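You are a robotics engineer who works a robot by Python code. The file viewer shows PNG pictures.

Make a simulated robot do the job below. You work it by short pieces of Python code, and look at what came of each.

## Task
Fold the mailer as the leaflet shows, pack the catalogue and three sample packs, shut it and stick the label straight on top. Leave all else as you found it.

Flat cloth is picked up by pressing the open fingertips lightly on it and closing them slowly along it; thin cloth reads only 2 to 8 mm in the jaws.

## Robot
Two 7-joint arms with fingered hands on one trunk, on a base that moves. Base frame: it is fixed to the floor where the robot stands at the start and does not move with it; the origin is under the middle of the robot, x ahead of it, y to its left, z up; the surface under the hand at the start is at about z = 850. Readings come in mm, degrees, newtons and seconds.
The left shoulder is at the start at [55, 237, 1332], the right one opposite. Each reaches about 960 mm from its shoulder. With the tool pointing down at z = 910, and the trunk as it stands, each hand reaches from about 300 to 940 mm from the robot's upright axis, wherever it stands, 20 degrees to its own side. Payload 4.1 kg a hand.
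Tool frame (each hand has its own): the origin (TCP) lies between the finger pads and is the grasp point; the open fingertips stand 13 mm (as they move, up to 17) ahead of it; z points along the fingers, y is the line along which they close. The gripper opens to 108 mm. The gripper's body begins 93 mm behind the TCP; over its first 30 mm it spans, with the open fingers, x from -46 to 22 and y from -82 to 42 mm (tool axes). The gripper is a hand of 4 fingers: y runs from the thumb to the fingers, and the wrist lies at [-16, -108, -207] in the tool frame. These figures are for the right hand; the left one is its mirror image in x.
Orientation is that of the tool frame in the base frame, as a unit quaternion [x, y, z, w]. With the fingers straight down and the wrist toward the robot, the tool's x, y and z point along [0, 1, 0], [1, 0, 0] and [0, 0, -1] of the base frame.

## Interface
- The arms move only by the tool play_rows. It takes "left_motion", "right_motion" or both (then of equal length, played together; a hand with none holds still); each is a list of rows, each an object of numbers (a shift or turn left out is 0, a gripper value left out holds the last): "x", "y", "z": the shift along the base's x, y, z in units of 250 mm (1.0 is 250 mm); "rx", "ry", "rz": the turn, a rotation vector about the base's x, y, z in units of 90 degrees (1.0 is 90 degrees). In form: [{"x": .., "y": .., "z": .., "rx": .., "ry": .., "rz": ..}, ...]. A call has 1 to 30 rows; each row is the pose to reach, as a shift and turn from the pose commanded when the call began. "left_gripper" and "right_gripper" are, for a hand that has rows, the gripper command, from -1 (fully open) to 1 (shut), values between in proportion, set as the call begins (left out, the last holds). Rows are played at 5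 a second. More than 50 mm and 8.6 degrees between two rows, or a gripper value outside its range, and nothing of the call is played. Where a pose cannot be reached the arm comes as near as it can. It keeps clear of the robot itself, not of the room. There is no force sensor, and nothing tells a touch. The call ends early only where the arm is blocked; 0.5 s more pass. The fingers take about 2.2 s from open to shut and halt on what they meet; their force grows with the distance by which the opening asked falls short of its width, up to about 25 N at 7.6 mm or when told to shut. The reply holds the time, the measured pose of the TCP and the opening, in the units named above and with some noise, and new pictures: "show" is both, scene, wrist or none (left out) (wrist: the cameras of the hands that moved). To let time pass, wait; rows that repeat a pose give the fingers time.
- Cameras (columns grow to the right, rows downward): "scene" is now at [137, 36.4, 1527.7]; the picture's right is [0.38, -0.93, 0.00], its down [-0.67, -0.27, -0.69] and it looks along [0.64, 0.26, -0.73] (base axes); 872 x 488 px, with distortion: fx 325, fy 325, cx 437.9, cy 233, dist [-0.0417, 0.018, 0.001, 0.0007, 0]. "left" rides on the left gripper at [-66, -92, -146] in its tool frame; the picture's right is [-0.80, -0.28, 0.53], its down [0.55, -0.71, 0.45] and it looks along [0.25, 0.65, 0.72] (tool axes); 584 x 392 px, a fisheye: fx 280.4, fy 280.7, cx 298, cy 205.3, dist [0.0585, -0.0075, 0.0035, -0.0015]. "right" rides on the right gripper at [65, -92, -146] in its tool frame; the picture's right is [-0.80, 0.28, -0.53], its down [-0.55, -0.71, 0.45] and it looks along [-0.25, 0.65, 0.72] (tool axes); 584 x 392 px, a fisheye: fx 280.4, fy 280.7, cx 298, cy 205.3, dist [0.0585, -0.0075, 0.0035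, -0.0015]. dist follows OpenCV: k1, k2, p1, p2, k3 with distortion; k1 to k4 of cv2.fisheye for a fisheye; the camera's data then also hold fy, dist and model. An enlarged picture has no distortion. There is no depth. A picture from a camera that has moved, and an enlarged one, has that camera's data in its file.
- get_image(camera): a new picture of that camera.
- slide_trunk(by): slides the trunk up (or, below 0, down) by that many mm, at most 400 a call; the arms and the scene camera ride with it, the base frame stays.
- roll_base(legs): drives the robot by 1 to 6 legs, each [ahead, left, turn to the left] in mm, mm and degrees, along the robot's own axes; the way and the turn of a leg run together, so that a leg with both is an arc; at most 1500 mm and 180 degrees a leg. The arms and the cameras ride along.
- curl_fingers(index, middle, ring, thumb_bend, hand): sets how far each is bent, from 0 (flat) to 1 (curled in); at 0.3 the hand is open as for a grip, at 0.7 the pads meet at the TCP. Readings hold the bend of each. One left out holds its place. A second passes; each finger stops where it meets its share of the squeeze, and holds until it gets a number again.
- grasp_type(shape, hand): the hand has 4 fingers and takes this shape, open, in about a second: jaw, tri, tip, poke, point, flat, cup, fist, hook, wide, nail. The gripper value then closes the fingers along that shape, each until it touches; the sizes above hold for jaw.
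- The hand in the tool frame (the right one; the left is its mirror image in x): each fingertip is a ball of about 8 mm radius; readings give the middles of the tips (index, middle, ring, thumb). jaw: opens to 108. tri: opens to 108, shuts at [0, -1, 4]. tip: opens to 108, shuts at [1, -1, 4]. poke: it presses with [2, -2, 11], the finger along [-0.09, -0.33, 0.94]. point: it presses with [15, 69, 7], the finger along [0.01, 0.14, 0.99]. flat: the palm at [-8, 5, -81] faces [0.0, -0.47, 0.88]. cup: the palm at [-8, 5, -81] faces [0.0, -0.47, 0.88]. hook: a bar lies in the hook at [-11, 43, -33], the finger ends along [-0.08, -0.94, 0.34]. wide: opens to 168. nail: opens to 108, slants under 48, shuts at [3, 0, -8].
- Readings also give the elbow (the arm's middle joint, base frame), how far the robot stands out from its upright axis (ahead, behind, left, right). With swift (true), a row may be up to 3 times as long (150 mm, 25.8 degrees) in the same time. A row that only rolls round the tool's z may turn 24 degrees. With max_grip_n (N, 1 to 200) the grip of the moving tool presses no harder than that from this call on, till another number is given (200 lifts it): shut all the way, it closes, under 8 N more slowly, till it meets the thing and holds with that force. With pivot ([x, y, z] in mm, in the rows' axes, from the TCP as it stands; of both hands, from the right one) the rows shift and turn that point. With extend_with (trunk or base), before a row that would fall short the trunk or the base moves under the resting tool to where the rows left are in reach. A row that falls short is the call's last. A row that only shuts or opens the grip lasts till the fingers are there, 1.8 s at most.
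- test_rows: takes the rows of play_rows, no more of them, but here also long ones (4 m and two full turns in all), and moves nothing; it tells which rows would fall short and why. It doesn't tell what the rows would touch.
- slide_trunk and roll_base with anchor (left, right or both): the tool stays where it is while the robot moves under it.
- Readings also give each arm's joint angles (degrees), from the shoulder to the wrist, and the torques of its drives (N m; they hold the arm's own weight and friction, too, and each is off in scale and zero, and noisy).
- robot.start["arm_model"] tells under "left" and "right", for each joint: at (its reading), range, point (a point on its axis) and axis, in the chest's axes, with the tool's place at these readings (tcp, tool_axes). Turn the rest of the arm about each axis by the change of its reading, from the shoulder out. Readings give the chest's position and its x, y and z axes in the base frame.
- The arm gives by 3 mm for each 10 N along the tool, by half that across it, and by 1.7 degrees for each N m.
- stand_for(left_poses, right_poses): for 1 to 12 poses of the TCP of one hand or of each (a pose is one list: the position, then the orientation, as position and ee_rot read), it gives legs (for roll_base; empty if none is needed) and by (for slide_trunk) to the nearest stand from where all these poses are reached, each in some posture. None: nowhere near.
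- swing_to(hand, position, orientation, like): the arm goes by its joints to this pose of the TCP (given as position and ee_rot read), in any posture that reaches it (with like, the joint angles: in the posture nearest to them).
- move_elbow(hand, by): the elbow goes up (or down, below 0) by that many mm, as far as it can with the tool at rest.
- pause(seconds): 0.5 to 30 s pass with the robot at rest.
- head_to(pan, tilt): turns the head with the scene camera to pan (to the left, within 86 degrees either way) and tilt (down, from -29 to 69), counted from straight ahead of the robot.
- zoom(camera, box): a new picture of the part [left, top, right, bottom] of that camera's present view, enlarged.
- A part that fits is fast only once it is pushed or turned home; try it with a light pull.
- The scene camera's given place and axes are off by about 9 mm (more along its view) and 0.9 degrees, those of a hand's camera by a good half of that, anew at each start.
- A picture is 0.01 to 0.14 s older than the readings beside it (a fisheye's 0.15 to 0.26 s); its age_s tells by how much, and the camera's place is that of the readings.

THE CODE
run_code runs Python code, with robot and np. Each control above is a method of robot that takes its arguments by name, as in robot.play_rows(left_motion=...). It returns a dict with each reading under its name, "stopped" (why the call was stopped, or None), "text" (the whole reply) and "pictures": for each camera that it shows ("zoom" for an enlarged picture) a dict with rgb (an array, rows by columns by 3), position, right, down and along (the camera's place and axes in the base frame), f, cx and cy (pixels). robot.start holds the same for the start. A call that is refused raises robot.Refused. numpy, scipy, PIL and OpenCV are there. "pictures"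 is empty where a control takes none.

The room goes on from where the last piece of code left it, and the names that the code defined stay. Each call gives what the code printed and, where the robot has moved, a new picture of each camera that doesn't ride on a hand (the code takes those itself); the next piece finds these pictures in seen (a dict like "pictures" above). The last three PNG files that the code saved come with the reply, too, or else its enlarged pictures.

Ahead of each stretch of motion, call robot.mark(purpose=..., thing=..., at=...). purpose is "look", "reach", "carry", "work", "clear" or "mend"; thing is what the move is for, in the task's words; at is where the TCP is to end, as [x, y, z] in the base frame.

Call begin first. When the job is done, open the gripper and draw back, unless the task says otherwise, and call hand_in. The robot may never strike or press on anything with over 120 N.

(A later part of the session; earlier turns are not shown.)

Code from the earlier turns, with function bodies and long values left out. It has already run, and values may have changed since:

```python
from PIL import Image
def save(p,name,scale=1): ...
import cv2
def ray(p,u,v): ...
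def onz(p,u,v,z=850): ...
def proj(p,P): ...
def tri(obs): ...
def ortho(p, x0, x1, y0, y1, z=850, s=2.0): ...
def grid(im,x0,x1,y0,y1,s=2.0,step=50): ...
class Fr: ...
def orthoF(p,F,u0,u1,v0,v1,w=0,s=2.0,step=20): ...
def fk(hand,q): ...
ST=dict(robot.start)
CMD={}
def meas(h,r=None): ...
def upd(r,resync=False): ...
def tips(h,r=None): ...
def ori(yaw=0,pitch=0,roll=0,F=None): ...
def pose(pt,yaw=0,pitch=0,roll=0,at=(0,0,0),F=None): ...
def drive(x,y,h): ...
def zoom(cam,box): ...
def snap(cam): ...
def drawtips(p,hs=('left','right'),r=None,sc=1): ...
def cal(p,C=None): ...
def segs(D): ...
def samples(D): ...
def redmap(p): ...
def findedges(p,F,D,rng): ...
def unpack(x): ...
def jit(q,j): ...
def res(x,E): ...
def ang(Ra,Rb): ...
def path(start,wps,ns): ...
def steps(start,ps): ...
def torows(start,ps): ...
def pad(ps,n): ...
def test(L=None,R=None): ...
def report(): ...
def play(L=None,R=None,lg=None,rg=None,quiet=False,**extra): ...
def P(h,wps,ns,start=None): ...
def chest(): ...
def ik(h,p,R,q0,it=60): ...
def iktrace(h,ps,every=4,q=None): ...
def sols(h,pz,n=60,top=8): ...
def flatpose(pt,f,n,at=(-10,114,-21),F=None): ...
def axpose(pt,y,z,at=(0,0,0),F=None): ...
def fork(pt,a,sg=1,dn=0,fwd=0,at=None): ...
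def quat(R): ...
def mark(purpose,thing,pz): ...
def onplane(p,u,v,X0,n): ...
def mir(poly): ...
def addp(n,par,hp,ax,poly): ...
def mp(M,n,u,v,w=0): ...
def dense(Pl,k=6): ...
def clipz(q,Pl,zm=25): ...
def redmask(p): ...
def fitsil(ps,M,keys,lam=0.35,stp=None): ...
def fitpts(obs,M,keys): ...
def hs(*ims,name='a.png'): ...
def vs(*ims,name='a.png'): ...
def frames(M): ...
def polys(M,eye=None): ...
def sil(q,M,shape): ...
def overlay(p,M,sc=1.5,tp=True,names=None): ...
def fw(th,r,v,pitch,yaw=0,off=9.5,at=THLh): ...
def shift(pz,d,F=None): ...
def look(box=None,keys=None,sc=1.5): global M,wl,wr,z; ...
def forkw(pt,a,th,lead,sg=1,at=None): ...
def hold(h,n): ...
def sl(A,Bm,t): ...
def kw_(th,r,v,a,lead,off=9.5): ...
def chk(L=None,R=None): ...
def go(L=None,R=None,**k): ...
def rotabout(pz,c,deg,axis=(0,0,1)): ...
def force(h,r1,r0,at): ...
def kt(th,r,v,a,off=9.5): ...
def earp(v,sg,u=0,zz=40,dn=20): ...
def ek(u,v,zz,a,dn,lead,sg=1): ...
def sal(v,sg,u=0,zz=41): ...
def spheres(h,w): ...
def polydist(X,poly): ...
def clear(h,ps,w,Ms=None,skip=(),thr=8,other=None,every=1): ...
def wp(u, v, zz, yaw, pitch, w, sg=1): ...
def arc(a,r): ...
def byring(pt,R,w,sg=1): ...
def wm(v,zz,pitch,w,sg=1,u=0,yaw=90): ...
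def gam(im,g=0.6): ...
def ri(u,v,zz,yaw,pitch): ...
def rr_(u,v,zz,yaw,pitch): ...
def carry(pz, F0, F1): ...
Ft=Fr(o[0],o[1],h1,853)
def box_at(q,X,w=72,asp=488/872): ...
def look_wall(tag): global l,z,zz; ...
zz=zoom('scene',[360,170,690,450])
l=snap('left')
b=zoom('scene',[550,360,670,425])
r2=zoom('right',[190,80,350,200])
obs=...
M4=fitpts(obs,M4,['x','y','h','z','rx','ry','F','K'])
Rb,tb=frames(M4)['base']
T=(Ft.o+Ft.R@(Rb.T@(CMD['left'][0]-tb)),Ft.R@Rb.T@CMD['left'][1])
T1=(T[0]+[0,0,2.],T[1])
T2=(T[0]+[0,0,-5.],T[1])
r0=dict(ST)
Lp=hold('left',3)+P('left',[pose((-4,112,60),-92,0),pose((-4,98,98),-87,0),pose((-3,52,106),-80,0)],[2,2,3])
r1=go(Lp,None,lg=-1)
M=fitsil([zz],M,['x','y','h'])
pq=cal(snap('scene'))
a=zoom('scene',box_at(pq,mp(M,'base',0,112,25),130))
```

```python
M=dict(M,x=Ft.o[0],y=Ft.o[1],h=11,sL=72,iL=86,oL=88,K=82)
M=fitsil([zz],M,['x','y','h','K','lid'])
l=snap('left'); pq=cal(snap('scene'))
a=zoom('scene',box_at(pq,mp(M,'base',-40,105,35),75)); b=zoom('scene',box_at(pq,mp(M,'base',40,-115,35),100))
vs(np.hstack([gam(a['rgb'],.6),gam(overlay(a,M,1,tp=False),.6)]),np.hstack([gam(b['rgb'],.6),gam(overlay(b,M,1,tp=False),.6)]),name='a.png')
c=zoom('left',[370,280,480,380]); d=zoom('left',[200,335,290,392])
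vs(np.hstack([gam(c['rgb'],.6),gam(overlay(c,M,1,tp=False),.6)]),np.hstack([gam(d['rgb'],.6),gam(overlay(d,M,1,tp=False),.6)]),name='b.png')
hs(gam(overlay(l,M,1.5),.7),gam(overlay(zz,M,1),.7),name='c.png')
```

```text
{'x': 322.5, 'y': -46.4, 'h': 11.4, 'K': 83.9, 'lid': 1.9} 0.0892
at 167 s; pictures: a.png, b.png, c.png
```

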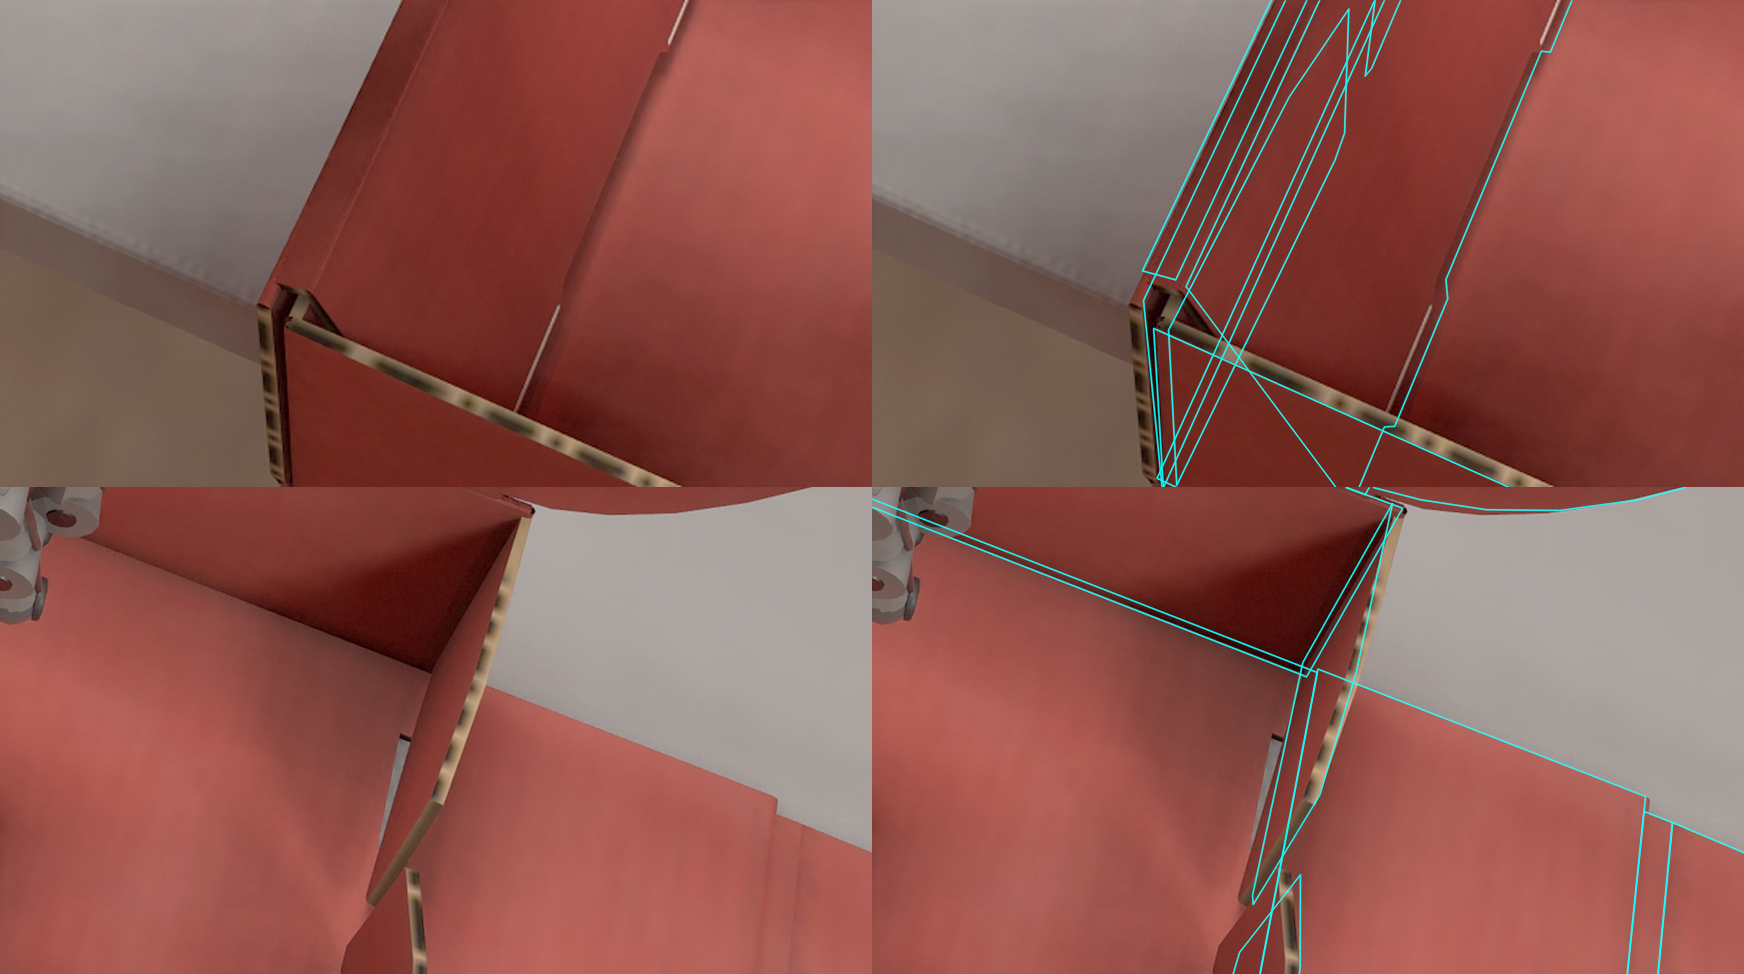

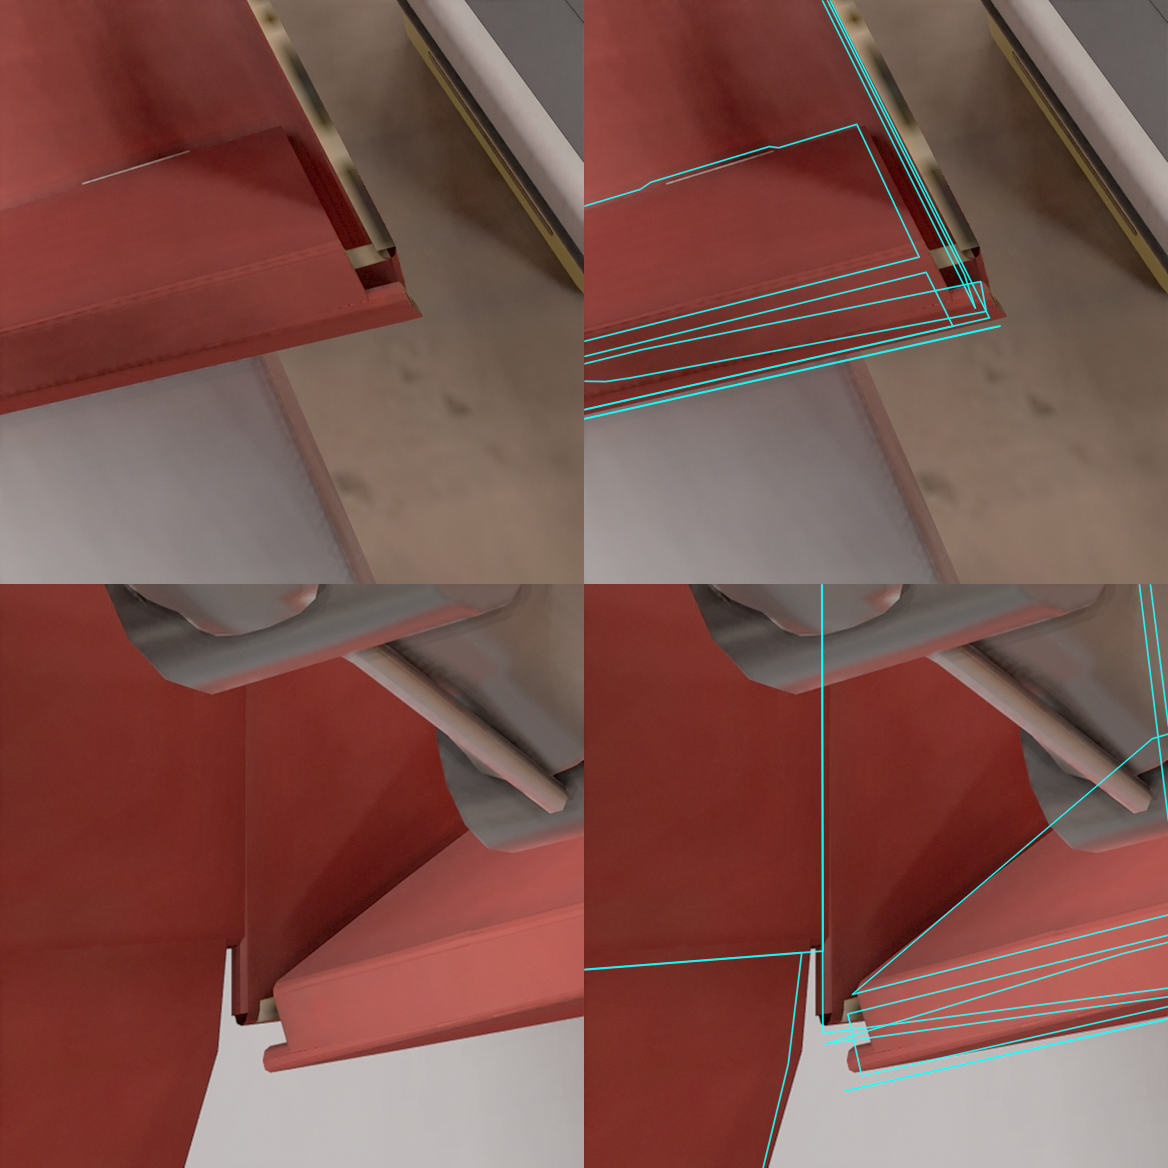

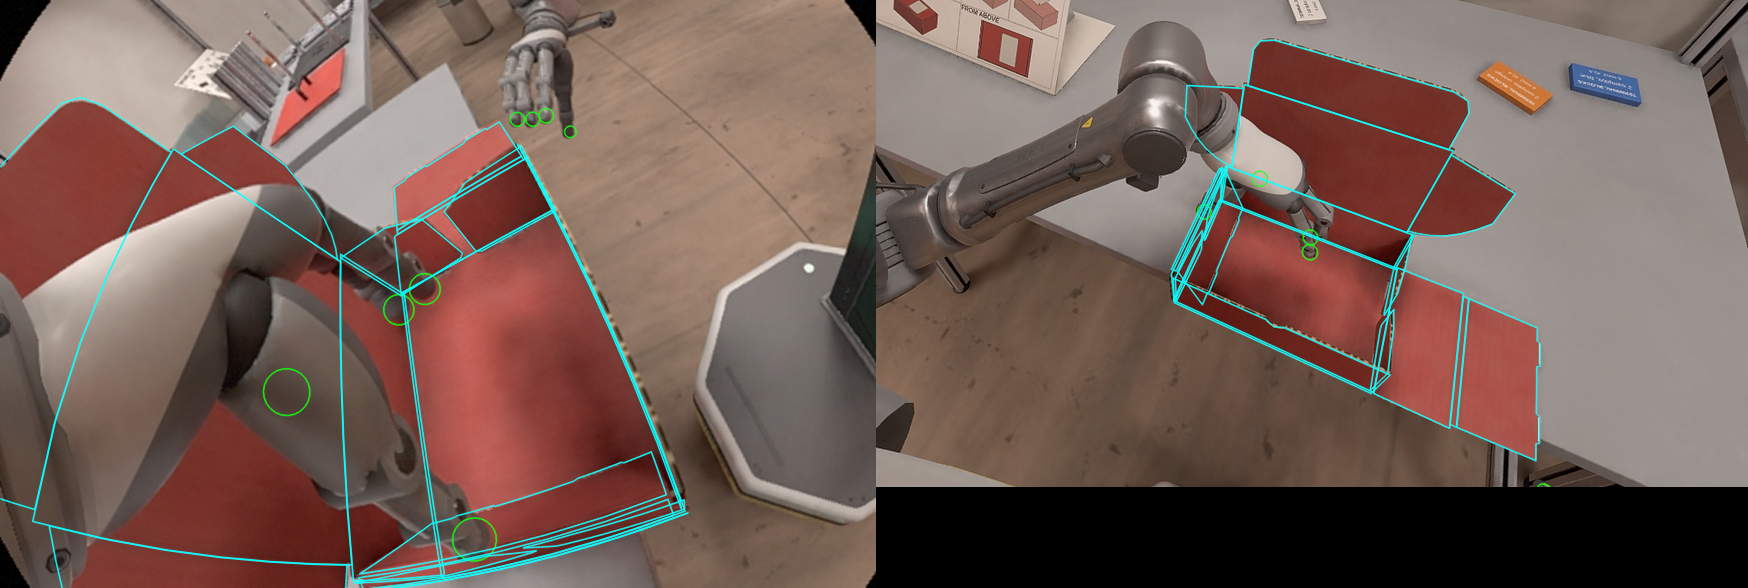

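```python
B=Fr(M['x']-0.6,M['y']+0.6,M['h'],853)
Lp=P('left',[pose((-3,108,104),-88,0),pose((-3,111,70),-90,0),pose((-3,113,50),-90,0)],[4,2,2])
Rp=P('right',[pose((-150,-292,10),62,44),pose((-80,-170,122),70,22),pose((-6,-44,104),77,2),pose((-2,-38,30),78,0),pose((-2,-38,4),78,0)],[3,5,4,3,2])
Lp=pad(Lp,len(Rp))
chk(Lp,Rp)
clear('right',Rp,108,other=(Lp,60)); clear('left',Lp[:8],[100,90,80,70,60,52,50,50],skip=())
```

```text
left 17 [19.9  1.9]
right 17 [47.   6.6]
every row is in reach
   right eFR 13:thT+5 14:thT+6 15:thT+6 16:thT+6
   right table 15:idxT+5 16:idxT-5
   right base 15:idxT+2 16:idxT-8
at 167 s; pictures: scene
```

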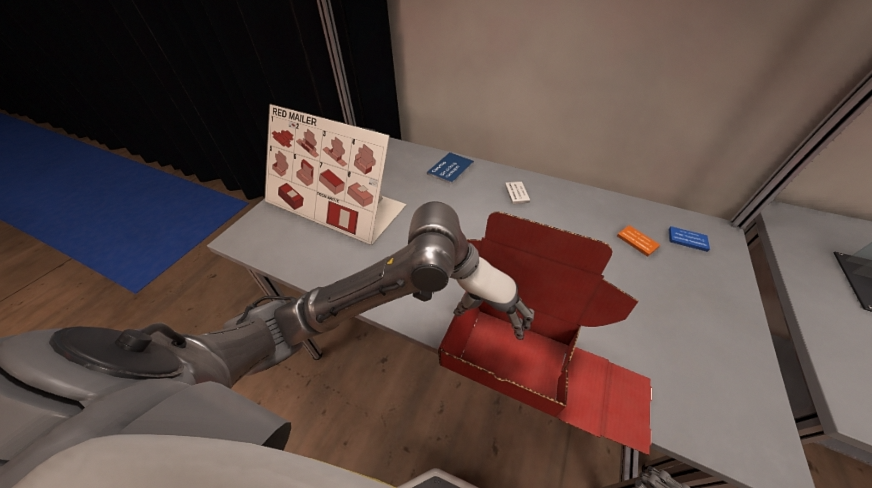

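```python
Rp=P('right',[pose((-150,-292,10),62,44),pose((-80,-170,122),70,22),pose((-6,-39,104),77,2),pose((-2,-33,30),78,0),pose((-2,-33,4),78,0)],[3,5,4,3,2])
Lp=hold('left',6)+P('left',[pose((-3,108,104),-88,0),pose((-3,111,72),-90,0),pose((-3,113,52),-90,0)],[4,3,3])
clear('right',Rp,108,other=(Lp,60))
mark('mend','mailer: pin the floor and straddle the left wall',Lp[-1])
r1=go(Lp,Rp,lg=1-2*50/108); print(ST['left_fingertips'])
def side(M,w=75):
    r_=snap('right'); q=cal(r_)
    a=zoom('right',box_at(q,mp(M,'base',-45,110,8),w,1)); b=zoom('right',box_at(q,mp(M,'base',-60,113,70),w,1))
    return r_,a,b
r_,a,b=side(M)
hs(gam(overlay(r_,M,1.5),.7),name='c.png')
hs(*[cv2.resize(gam(i['rgb'],.6),None,fx=1.4,fy=1.4,interpolation=cv2.INTER_CUBIC) for i in(a,b)],name='a.png')
```

```text
right table 15:idxT+5 16:idxT-5
   right base 15:idxT+2 16:idxT-8
left 17 [19.4  1.9]
right 17 [48.5  6.6]
every row is in reach
t 172.9
left tcpB [ -1.  112.1  52.8] errB [ 2.  -0.9  0.8] ang 0.3 w 50.4 q [17.7, 35.7, -33.5, 125.3, 65.2, -82.4, -34.7] elbB [-249.  424.  178.]
   tipsB [[-10.1, 78.7, 49.0], [8.3, 79.4, 49.2], [25.7, 119.0, 112.8], [2.3, 144.8, 49.7]] bend [0.51, 0.51, 0.95, 0.51]
right tcpB [ -2.2 -30.5  10.7] errB [-0.2  2.5  6.7] ang 1.2 w 107.1 q [100.6, 20.0, -138.5, 119.8, 157.6, 32.9, -51.8] elbB [  46. -214.  542.]
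   tipsB [[2.6, 28.6, 7.8], [19.7, 28.5, 9.2], [37.4, 24.6, 11.8], [-8.6, -91.3, 7.2]] bend [0.31, 0.3, 0.3, 0.31]
[[-9.3, 33.3, 3.9], [9.1, 32.7, 3.7], [26.7, -6.7, -60.0], [3.4, -32.7, 3.0]]
at 173 s; pictures: scene, c.png, a.png
```

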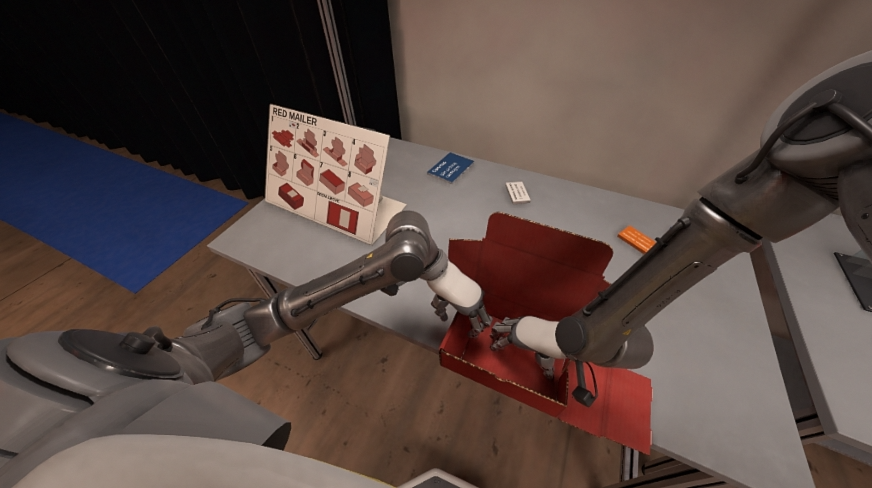

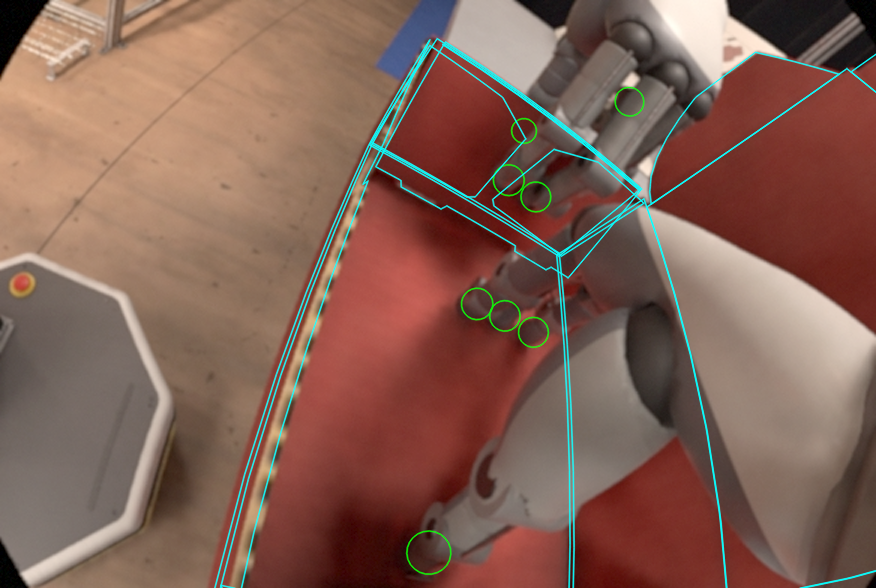

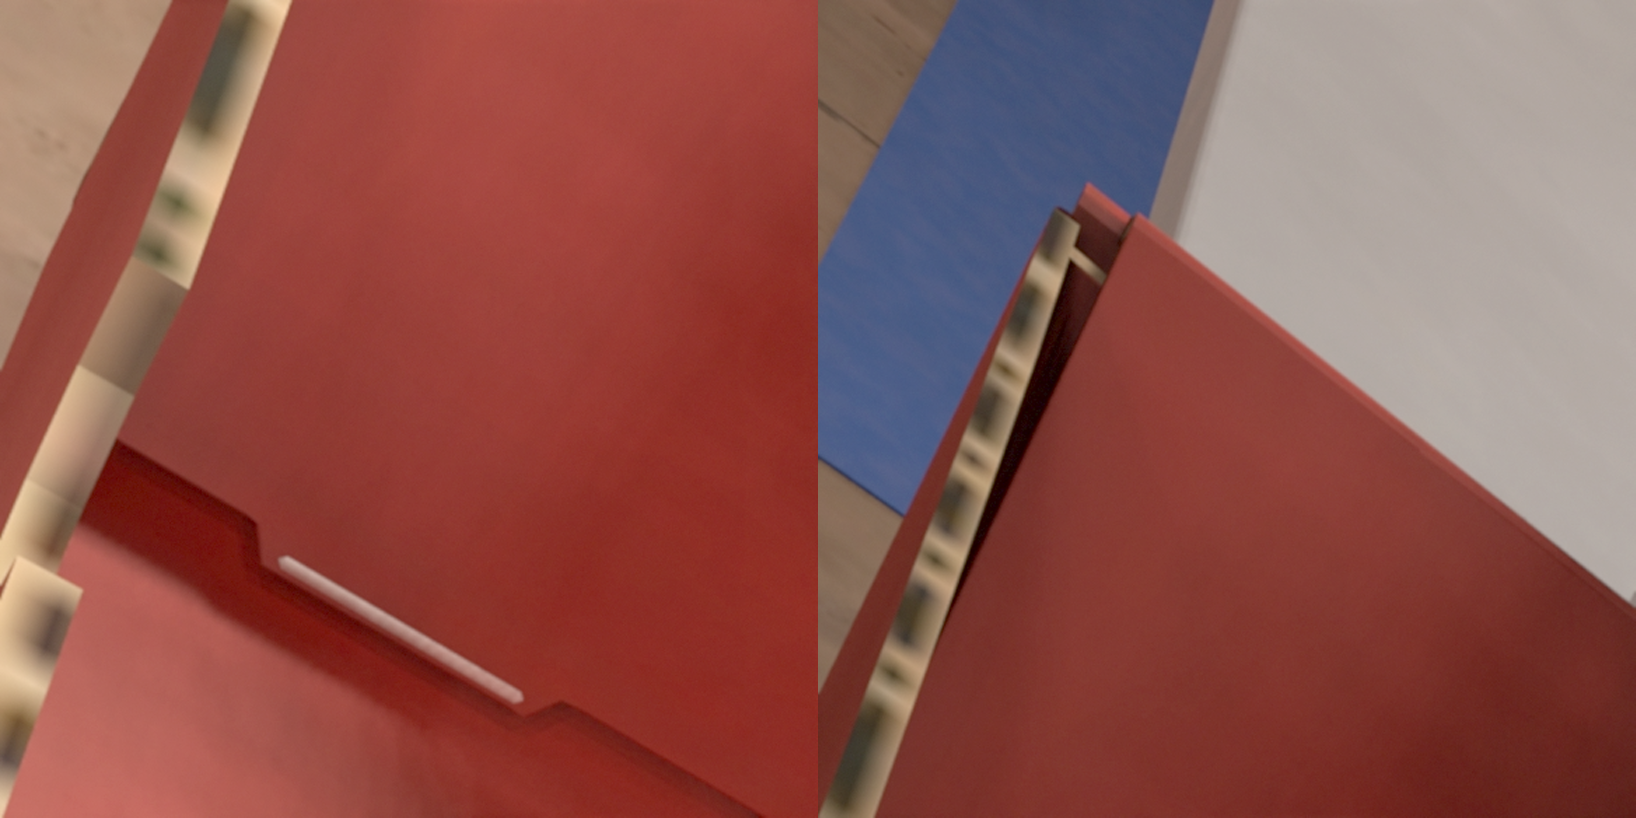

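```python
T=pose((-3,116,47),-90,0)
r0=dict(ST)
mark('work','mailer: left inner side panel, tabs into slots',T)
r1=go(P('left',[T],[3])+[T]*4,None,lg=1); print(ST['left_fingertips'],force('left',r1,r0,(0,0,0)))
r_,a,b=side(M)
hs(*[cv2.resize(gam(i['rgb'],.6),None,fx=1.4,fy=1.4,interpolation=cv2.INTER_CUBIC) for i in(a,b)],name='a.png')
```

```text
left 7 [2.4 0. ]
every row is in reach
t 174.9
left tcpB [ -1.5 116.1  48.4] errB [1.5 0.1 1.4] ang 0.3 w 12.7 q [17.1, 36.0, -33.5, 124.8, 65.3, -81.9, -35.6] elbB [-256.  426.  178.]
   tipsB [[-10.1, 92.1, 43.7], [8.1, 95.1, 43.5], [25.2, 123.0, 108.4], [-2.4, 126.9, 44.6]] bend [0.59, 0.6, 0.95, 0.72]
right tcpB [ -1.4 -30.2  11.2] errB [0.6 2.8 7.2] ang 0.5 w 100.8 q [101.4, 19.4, -138.6, 119.6, 158.5, 32.5, -51.6] elbB [  45. -209.  547.]
   tipsB [[2.2, 29.1, 6.7], [20.2, 21.8, 8.9], [38.1, 24.9, 11.6], [-6.8, -84.6, 6.0]] bend [0.32, 0.35, 0.3, 0.31]
[[-8.7, 23.9, 4.7], [9.5, 21.0, 4.9], [26.7, -6.7, -60.0], [-0.9, -10.8, 3.8]] (array([ 0.4,  1. , -0.2]), array([ 0. , -0.2, -0.1,  0.1,  0.3,  0.1,  0. ]), array([ 0.1,  0.3,  0.1, -0.2,  0.1,  0. , -0. ]))
at 175 s; pictures: scene, a.png
```

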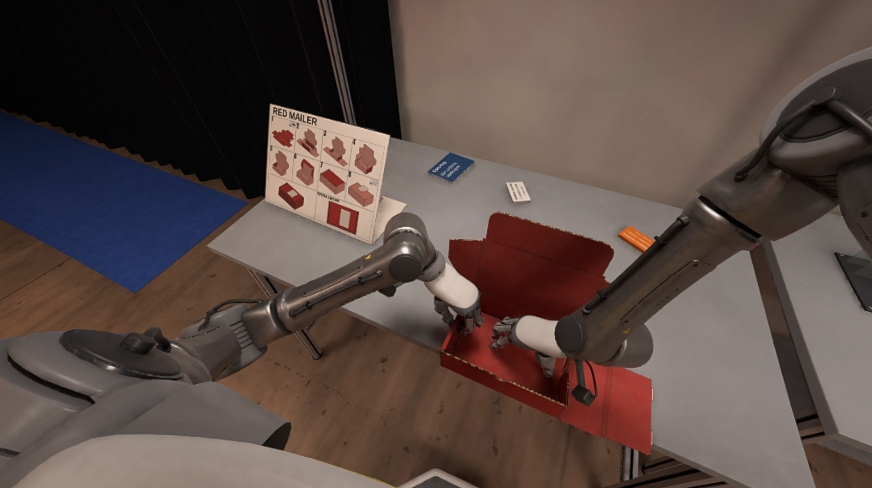

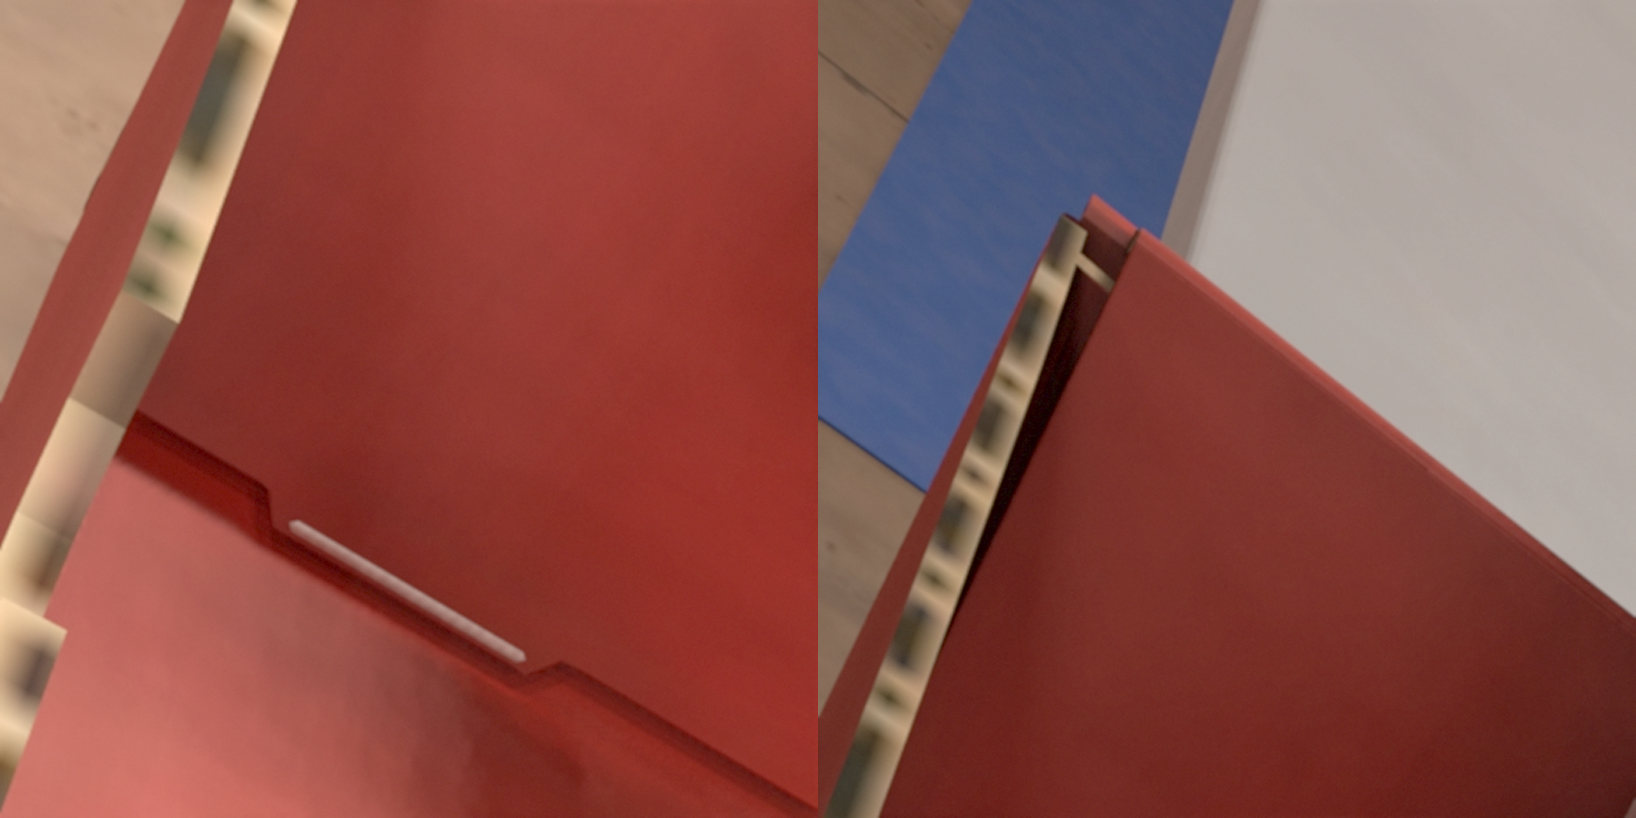

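```python
r=upd(robot.pause(seconds=0.8)); print(ST['t']); report(); print(ST['left_fingertips'])
r_,a,b=side(M)
hs(*[cv2.resize(gam(i['rgb'],.6),None,fx=1.4,fy=1.4,interpolation=cv2.INTER_CUBIC) for i in(a,b)],name='a.png')
```

```text
176.1
left tcpB [ -1.4 119.2  46.5] errB [ 1.6  3.2 -0.5] ang 0.3 w 10.7 q [17.1, 36.1, -33.5, 124.7, 65.2, -81.9, -35.9] elbB [-254.  424.  178.]
   tipsB [[-9.2, 105.6, 43.8], [7.2, 105.4, 42.6], [25.7, 125.5, 116.7], [-2.2, 125.8, 45.0]] bend [0.68, 0.67, 1.0, 0.71]
right tcpB [ -1.5 -29.7  10.3] errB [0.5 3.3 6.3] ang 1.2 w 103.9 q [100.8, 20.0, -138.5, 119.9, 157.8, 33.1, -51.8] elbB [  45. -216.  546.]
   tipsB [[2.4, 30.5, 7.2], [20.2, 22.2, 8.7], [38.1, 25.3, 11.5], [-6.3, -87.0, 6.4]] bend [0.3, 0.35, 0.3, 0.23]
[[-7.8, 13.6, 2.7], [8.6, 13.9, 3.9], [27.0, -6.3, -70.2], [-0.7, -6.6, 1.5]]
at 176 s; pictures: scene, a.png
```

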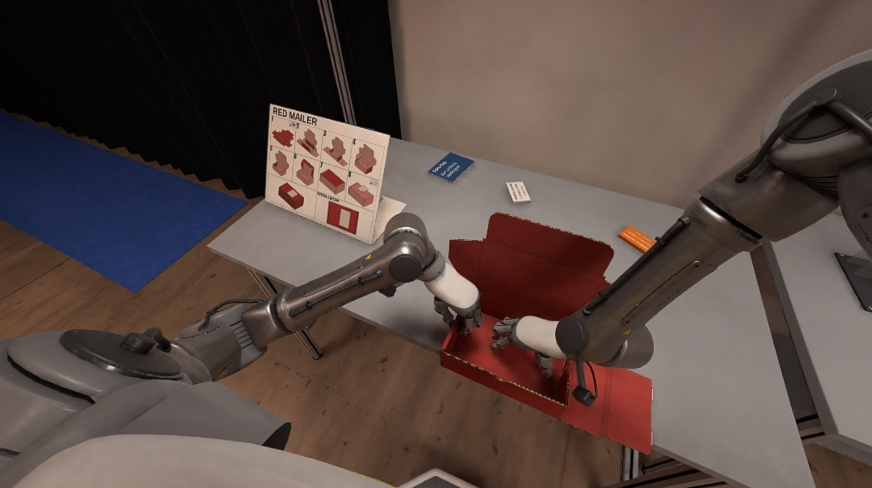

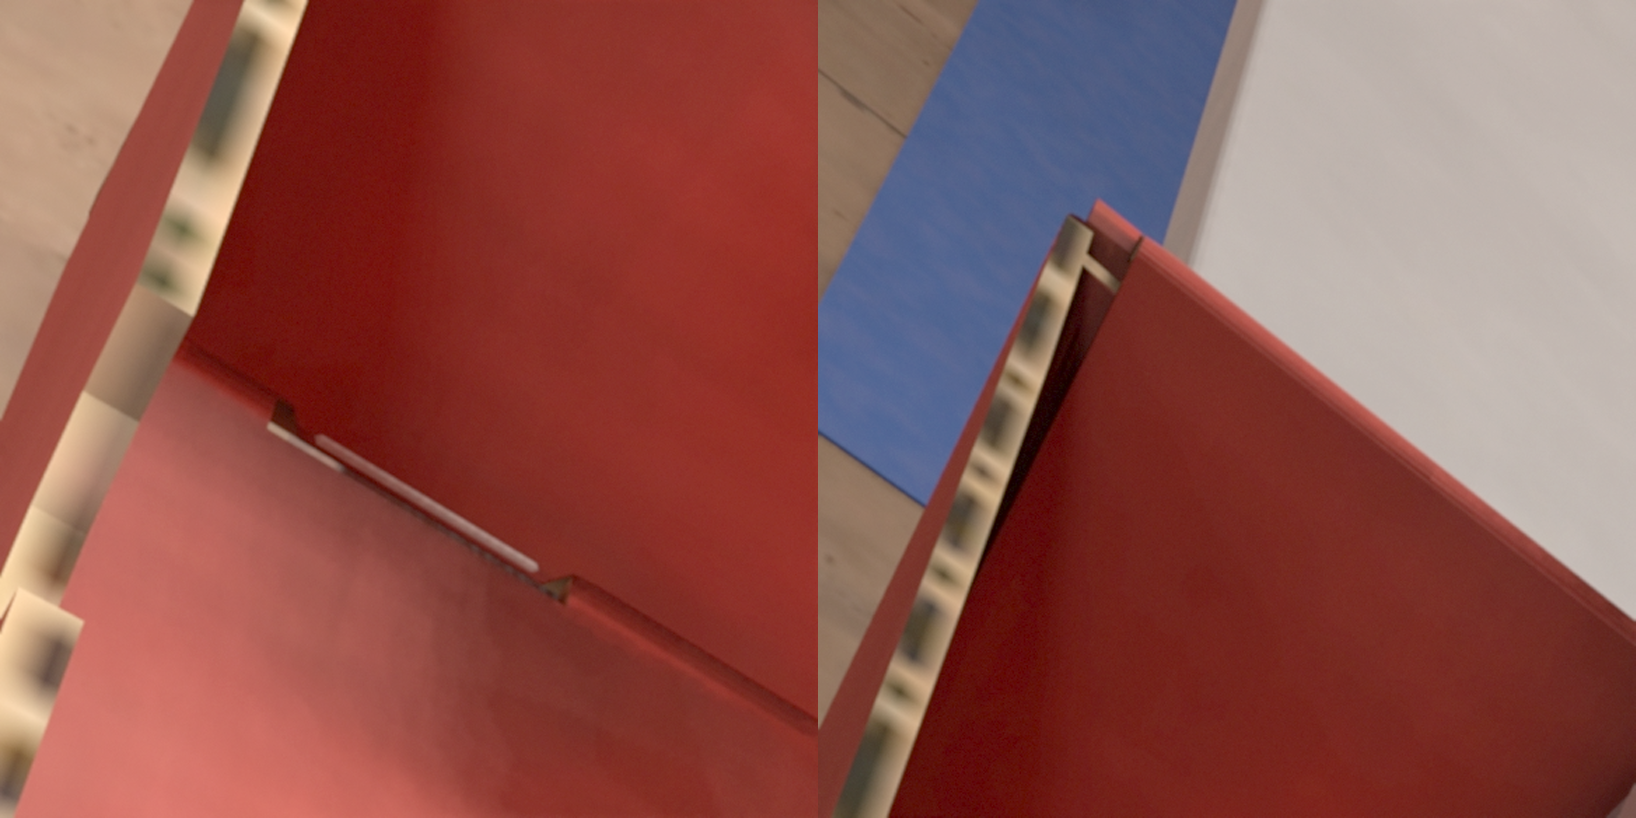

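```python
T=pose((-3,116,31),-90,0)
mark('work','mailer: press the left tabs into the slots',T)
r1=go(P('left',[T],[3]),None,max_grip_n=9); print(ST['left_fingertips'],force('left',r1,r0,(0,0,0)))
r_,a,b=side(M)
hs(*[cv2.resize(gam(i['rgb'],.6),None,fx=1.4,fy=1.4,interpolation=cv2.INTER_CUBIC) for i in(a,b)],name='a.png')
```

```text
left 3 [6.7 0. ]
every row is in reach
t 177.2
left tcpB [ -1.4 116.4  39.8] errB [1.6 0.4 8.8] ang 0.7 w 10.8 q [16.7, 36.0, -33.9, 124.0, 64.5, -80.8, -37.1] elbB [-256.  429.  176.]
   tipsB [[-9.1, 102.7, 37.1], [7.3, 102.5, 36.0], [25.2, 119.7, 111.8], [-3.1, 124.4, 36.8]] bend [0.67, 0.67, 1.0, 0.7]
right tcpB [ -1.7 -29.9  10.2] errB [0.3 3.1 6.2] ang 1.3 w 104.0 q [100.6, 20.0, -138.5, 119.5, 157.6, 32.8, -51.7] elbB [  44. -215.  548.]
   tipsB [[1.8, 31.7, 7.2], [19.5, 22.9, 8.6], [37.9, 25.1, 11.6], [-6.6, -87.2, 6.2]] bend [0.3, 0.35, 0.3, 0.17]
[[-7.8, 13.6, 2.7], [8.6, 13.9, 3.9], [27.5, -3.0, -71.7], [-1.7, -8.1, 3.0]] (array([-0.5,  8.1, 28. ]), array([-8.2, -1.2, -8.9, -6.6,  0.5, -0.8,  0. ]), array([ 0.9,  0.7, -0.7, -0. , -0.1,  0.1,  0.2]))
at 177 s; pictures: scene, a.png
```

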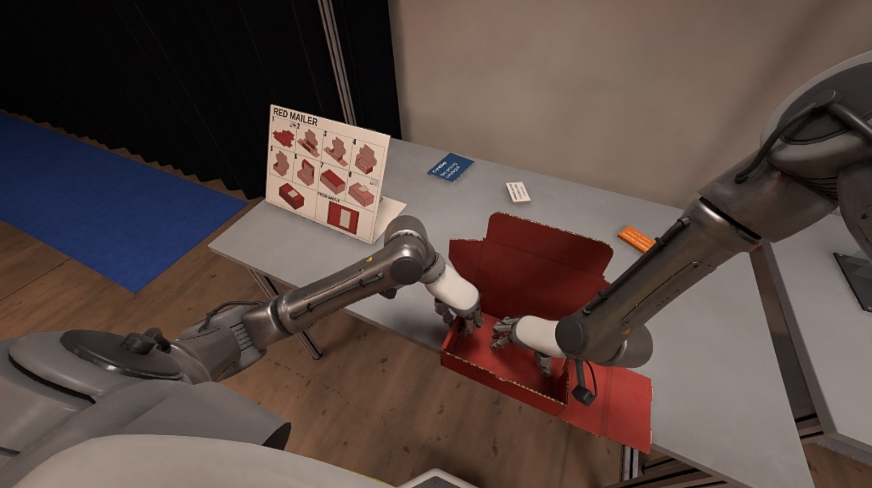

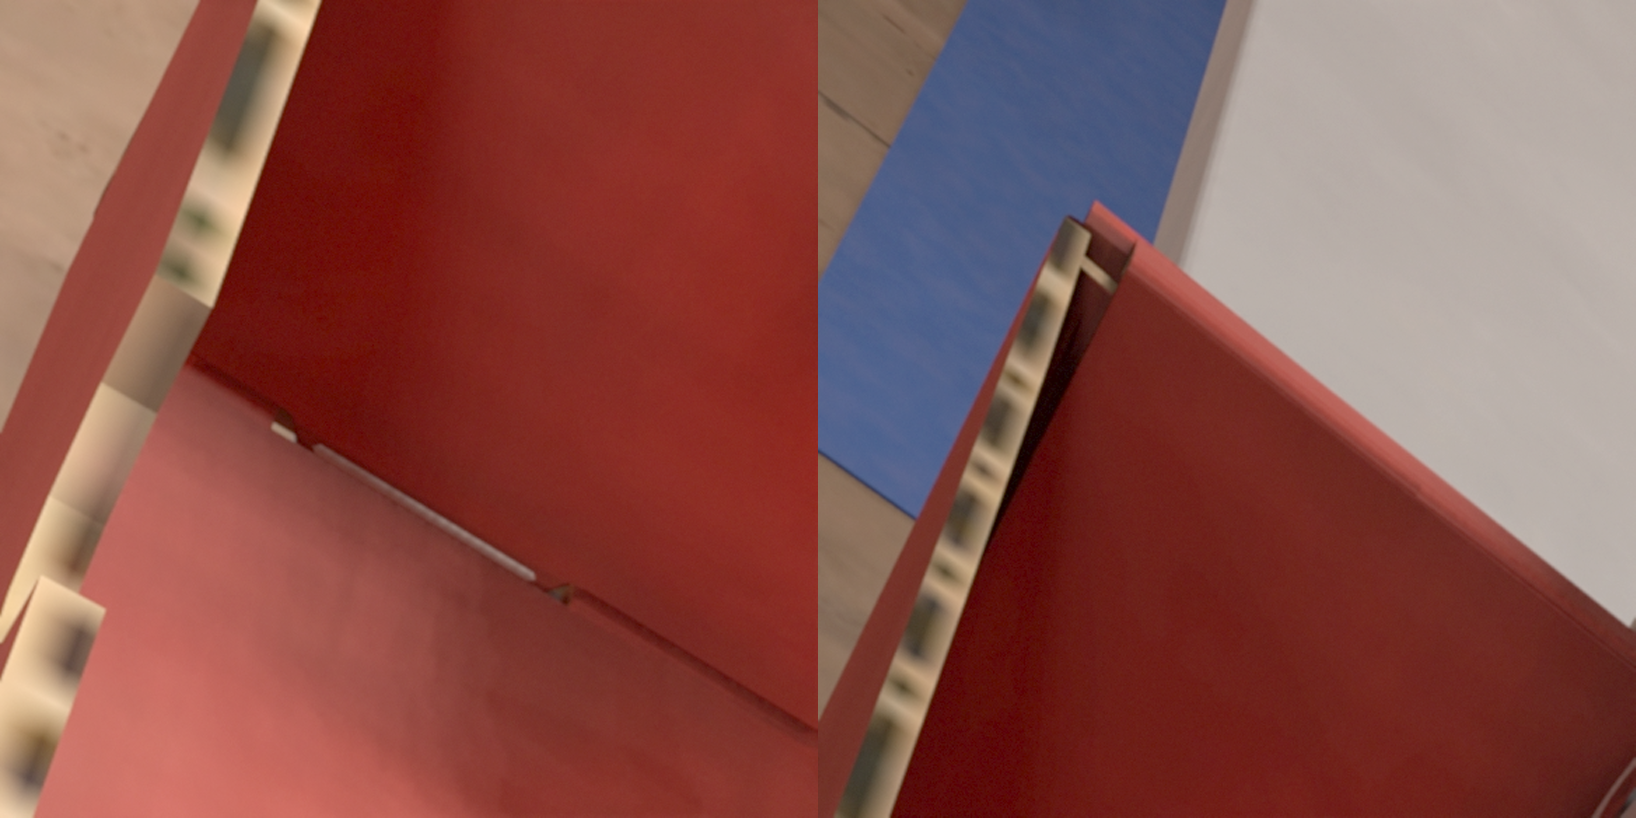

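```python
r1=go(hold('left',5),None,lg=1-2*40/108); print(ST['left_fingertips'],force('left',r1,r0,(0,0,0)))
r_,a,b=side(M)
hs(*[cv2.resize(gam(i['rgb'],.6),None,fx=1.4,fy=1.4,interpolation=cv2.INTER_CUBIC) for i in(a,b)],name='a.png')
```

```text
left 5 [0. 0.]
every row is in reach
t 179.5
left tcpB [ -0.8 117.8  41.1] errB [ 2.2  1.8 10.1] ang 2.3 w 41.4 q [15.9, 36.1, -33.6, 124.7, 63.8, -79.7, -37.7] elbB [-264.  426.  176.]
   tipsB [[-10.7, 89.3, 37.6], [9.3, 91.2, 37.8], [23.8, 127.9, 102.0], [1.9, 145.7, 37.9]] bend [0.55, 0.55, 0.95, 0.55]
right tcpB [ -1.9 -30.   10.3] errB [0.1 3.  6.3] ang 1.3 w 104.0 q [100.6, 20.0, -138.5, 119.5, 157.6, 32.7, -51.7] elbB [  44. -215.  548.]
   tipsB [[1.7, 31.7, 7.3], [19.4, 22.8, 8.7], [37.8, 25.0, 11.7], [-6.7, -87.2, 6.3]] bend [0.3, 0.35, 0.3, 0.17]
[[-10.2, 28.4, 3.5], [9.8, 26.6, 4.0], [26.9, -9.1, -60.1], [2.8, -28.0, 2.9]] (array([ 0.3,  7.4, 30.5]), array([-9.1, -0.5, -9.5, -7.9,  0.7, -1.4,  0. ]), array([ 1.4,  0.7, -0.5, -0.3, -0.1,  0. ,  0.2]))
at 180 s; pictures: scene, a.png
```

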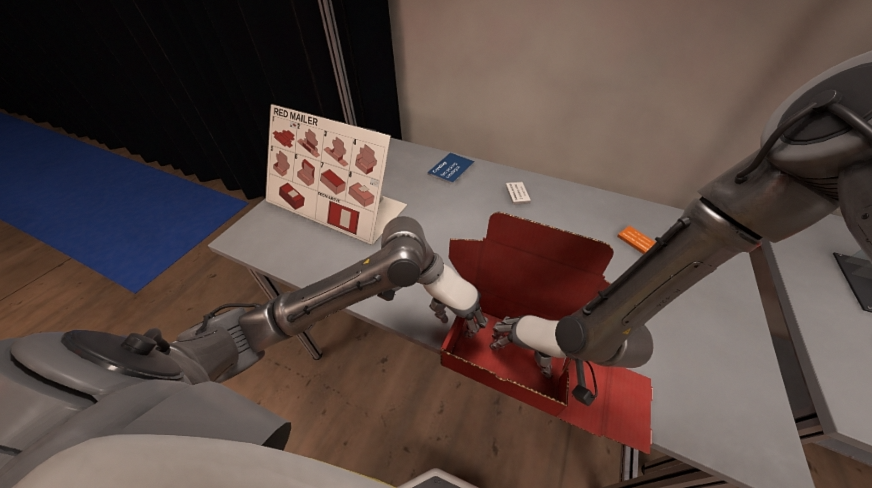

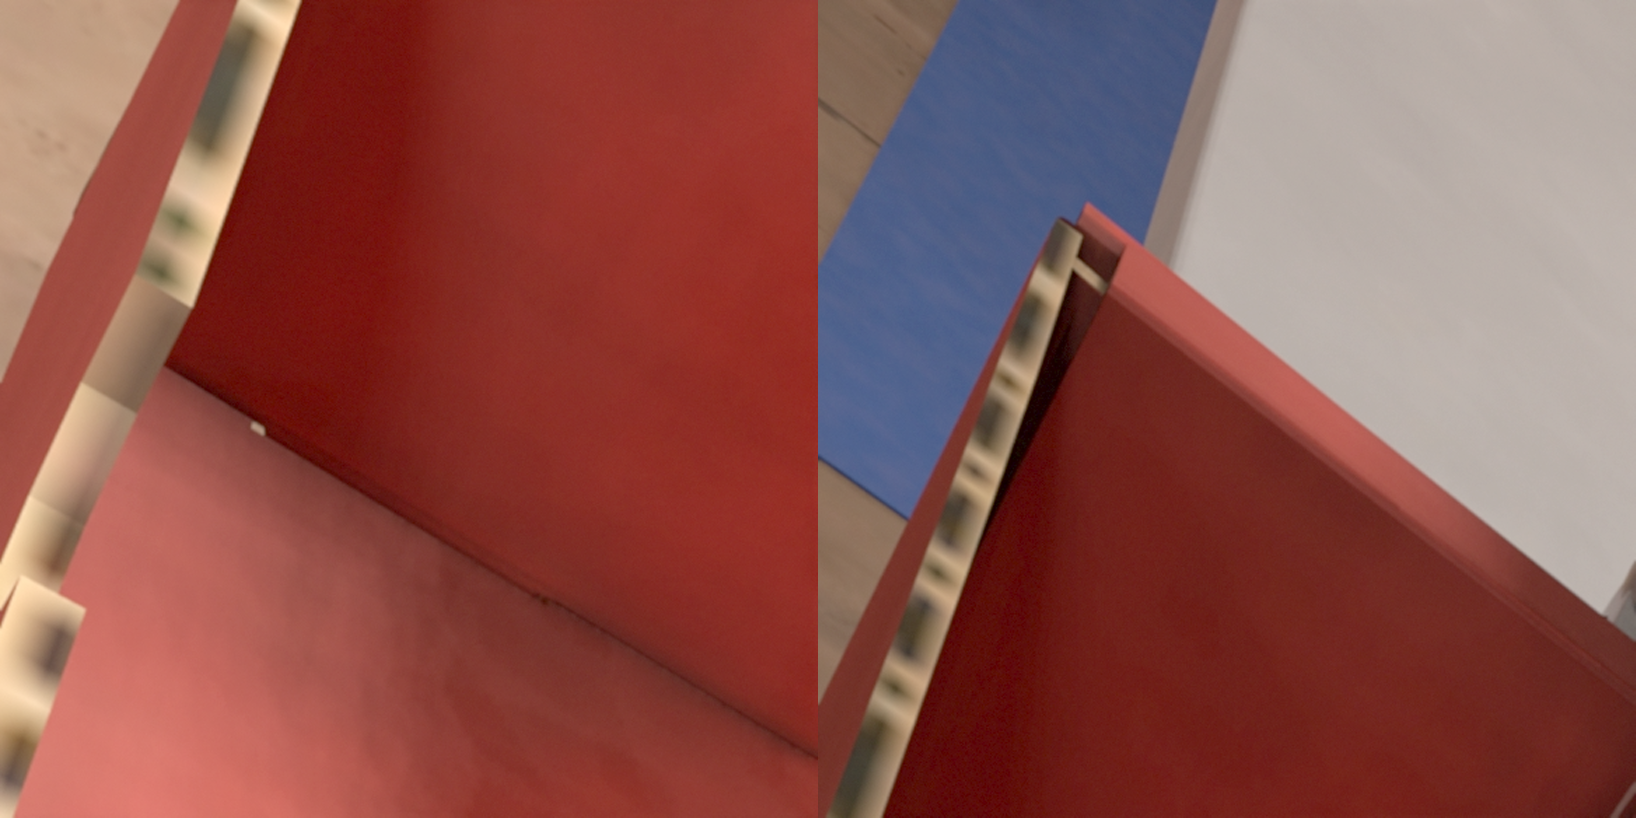

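```python
Lp=P('left',[pose((-3,116,54),-90,0),pose((-3,113,104),-88,0)],[3,3])
mark('clear','mailer: left side wall',Lp[-1])
r1=go(Lp,None,lg=-1,max_grip_n=200); print(ST['left_fingertips'])
r_,a,b=side(M)
hs(*[cv2.resize(gam(i['rgb'],.6),None,fx=1.4,fy=1.4,interpolation=cv2.INTER_CUBIC) for i in(a,b)],name='a.png')
```

```text
left 6 [20.5  0.9]
every row is in reach
t 181.9
left tcpB [ -1.8 112.5 103.7] errB [ 1.2 -0.5 -0.3] ang 0.2 w 105.8 q [20.0, 36.7, -30.1, 130.8, 67.8, -86.4, -27.8] elbB [-235.  428.  187.]
   tipsB [[-9.4, 51.8, 100.1], [9.7, 52.3, 99.9], [25.2, 120.4, 162.0], [3.5, 173.8, 101.3]] bend [0.31, 0.3, 0.95, 0.31]
right tcpB [ -1.6 -30.1  10.2] errB [0.4 2.9 6.2] ang 1.3 w 104.0 q [100.7, 20.0, -138.5, 119.8, 157.8, 33.0, -51.8] elbB [  44. -215.  548.]
   tipsB [[2.0, 31.5, 7.2], [19.7, 22.6, 8.6], [38.1, 24.9, 11.5], [-6.4, -87.4, 6.2]] bend [0.3, 0.35, 0.3, 0.17]
[[-9.8, 60.3, 3.7], [9.3, 60.5, 4.0], [27.4, -6.8, -58.3], [7.5, -61.1, 2.3]]
at 182 s; pictures: scene, a.png
```

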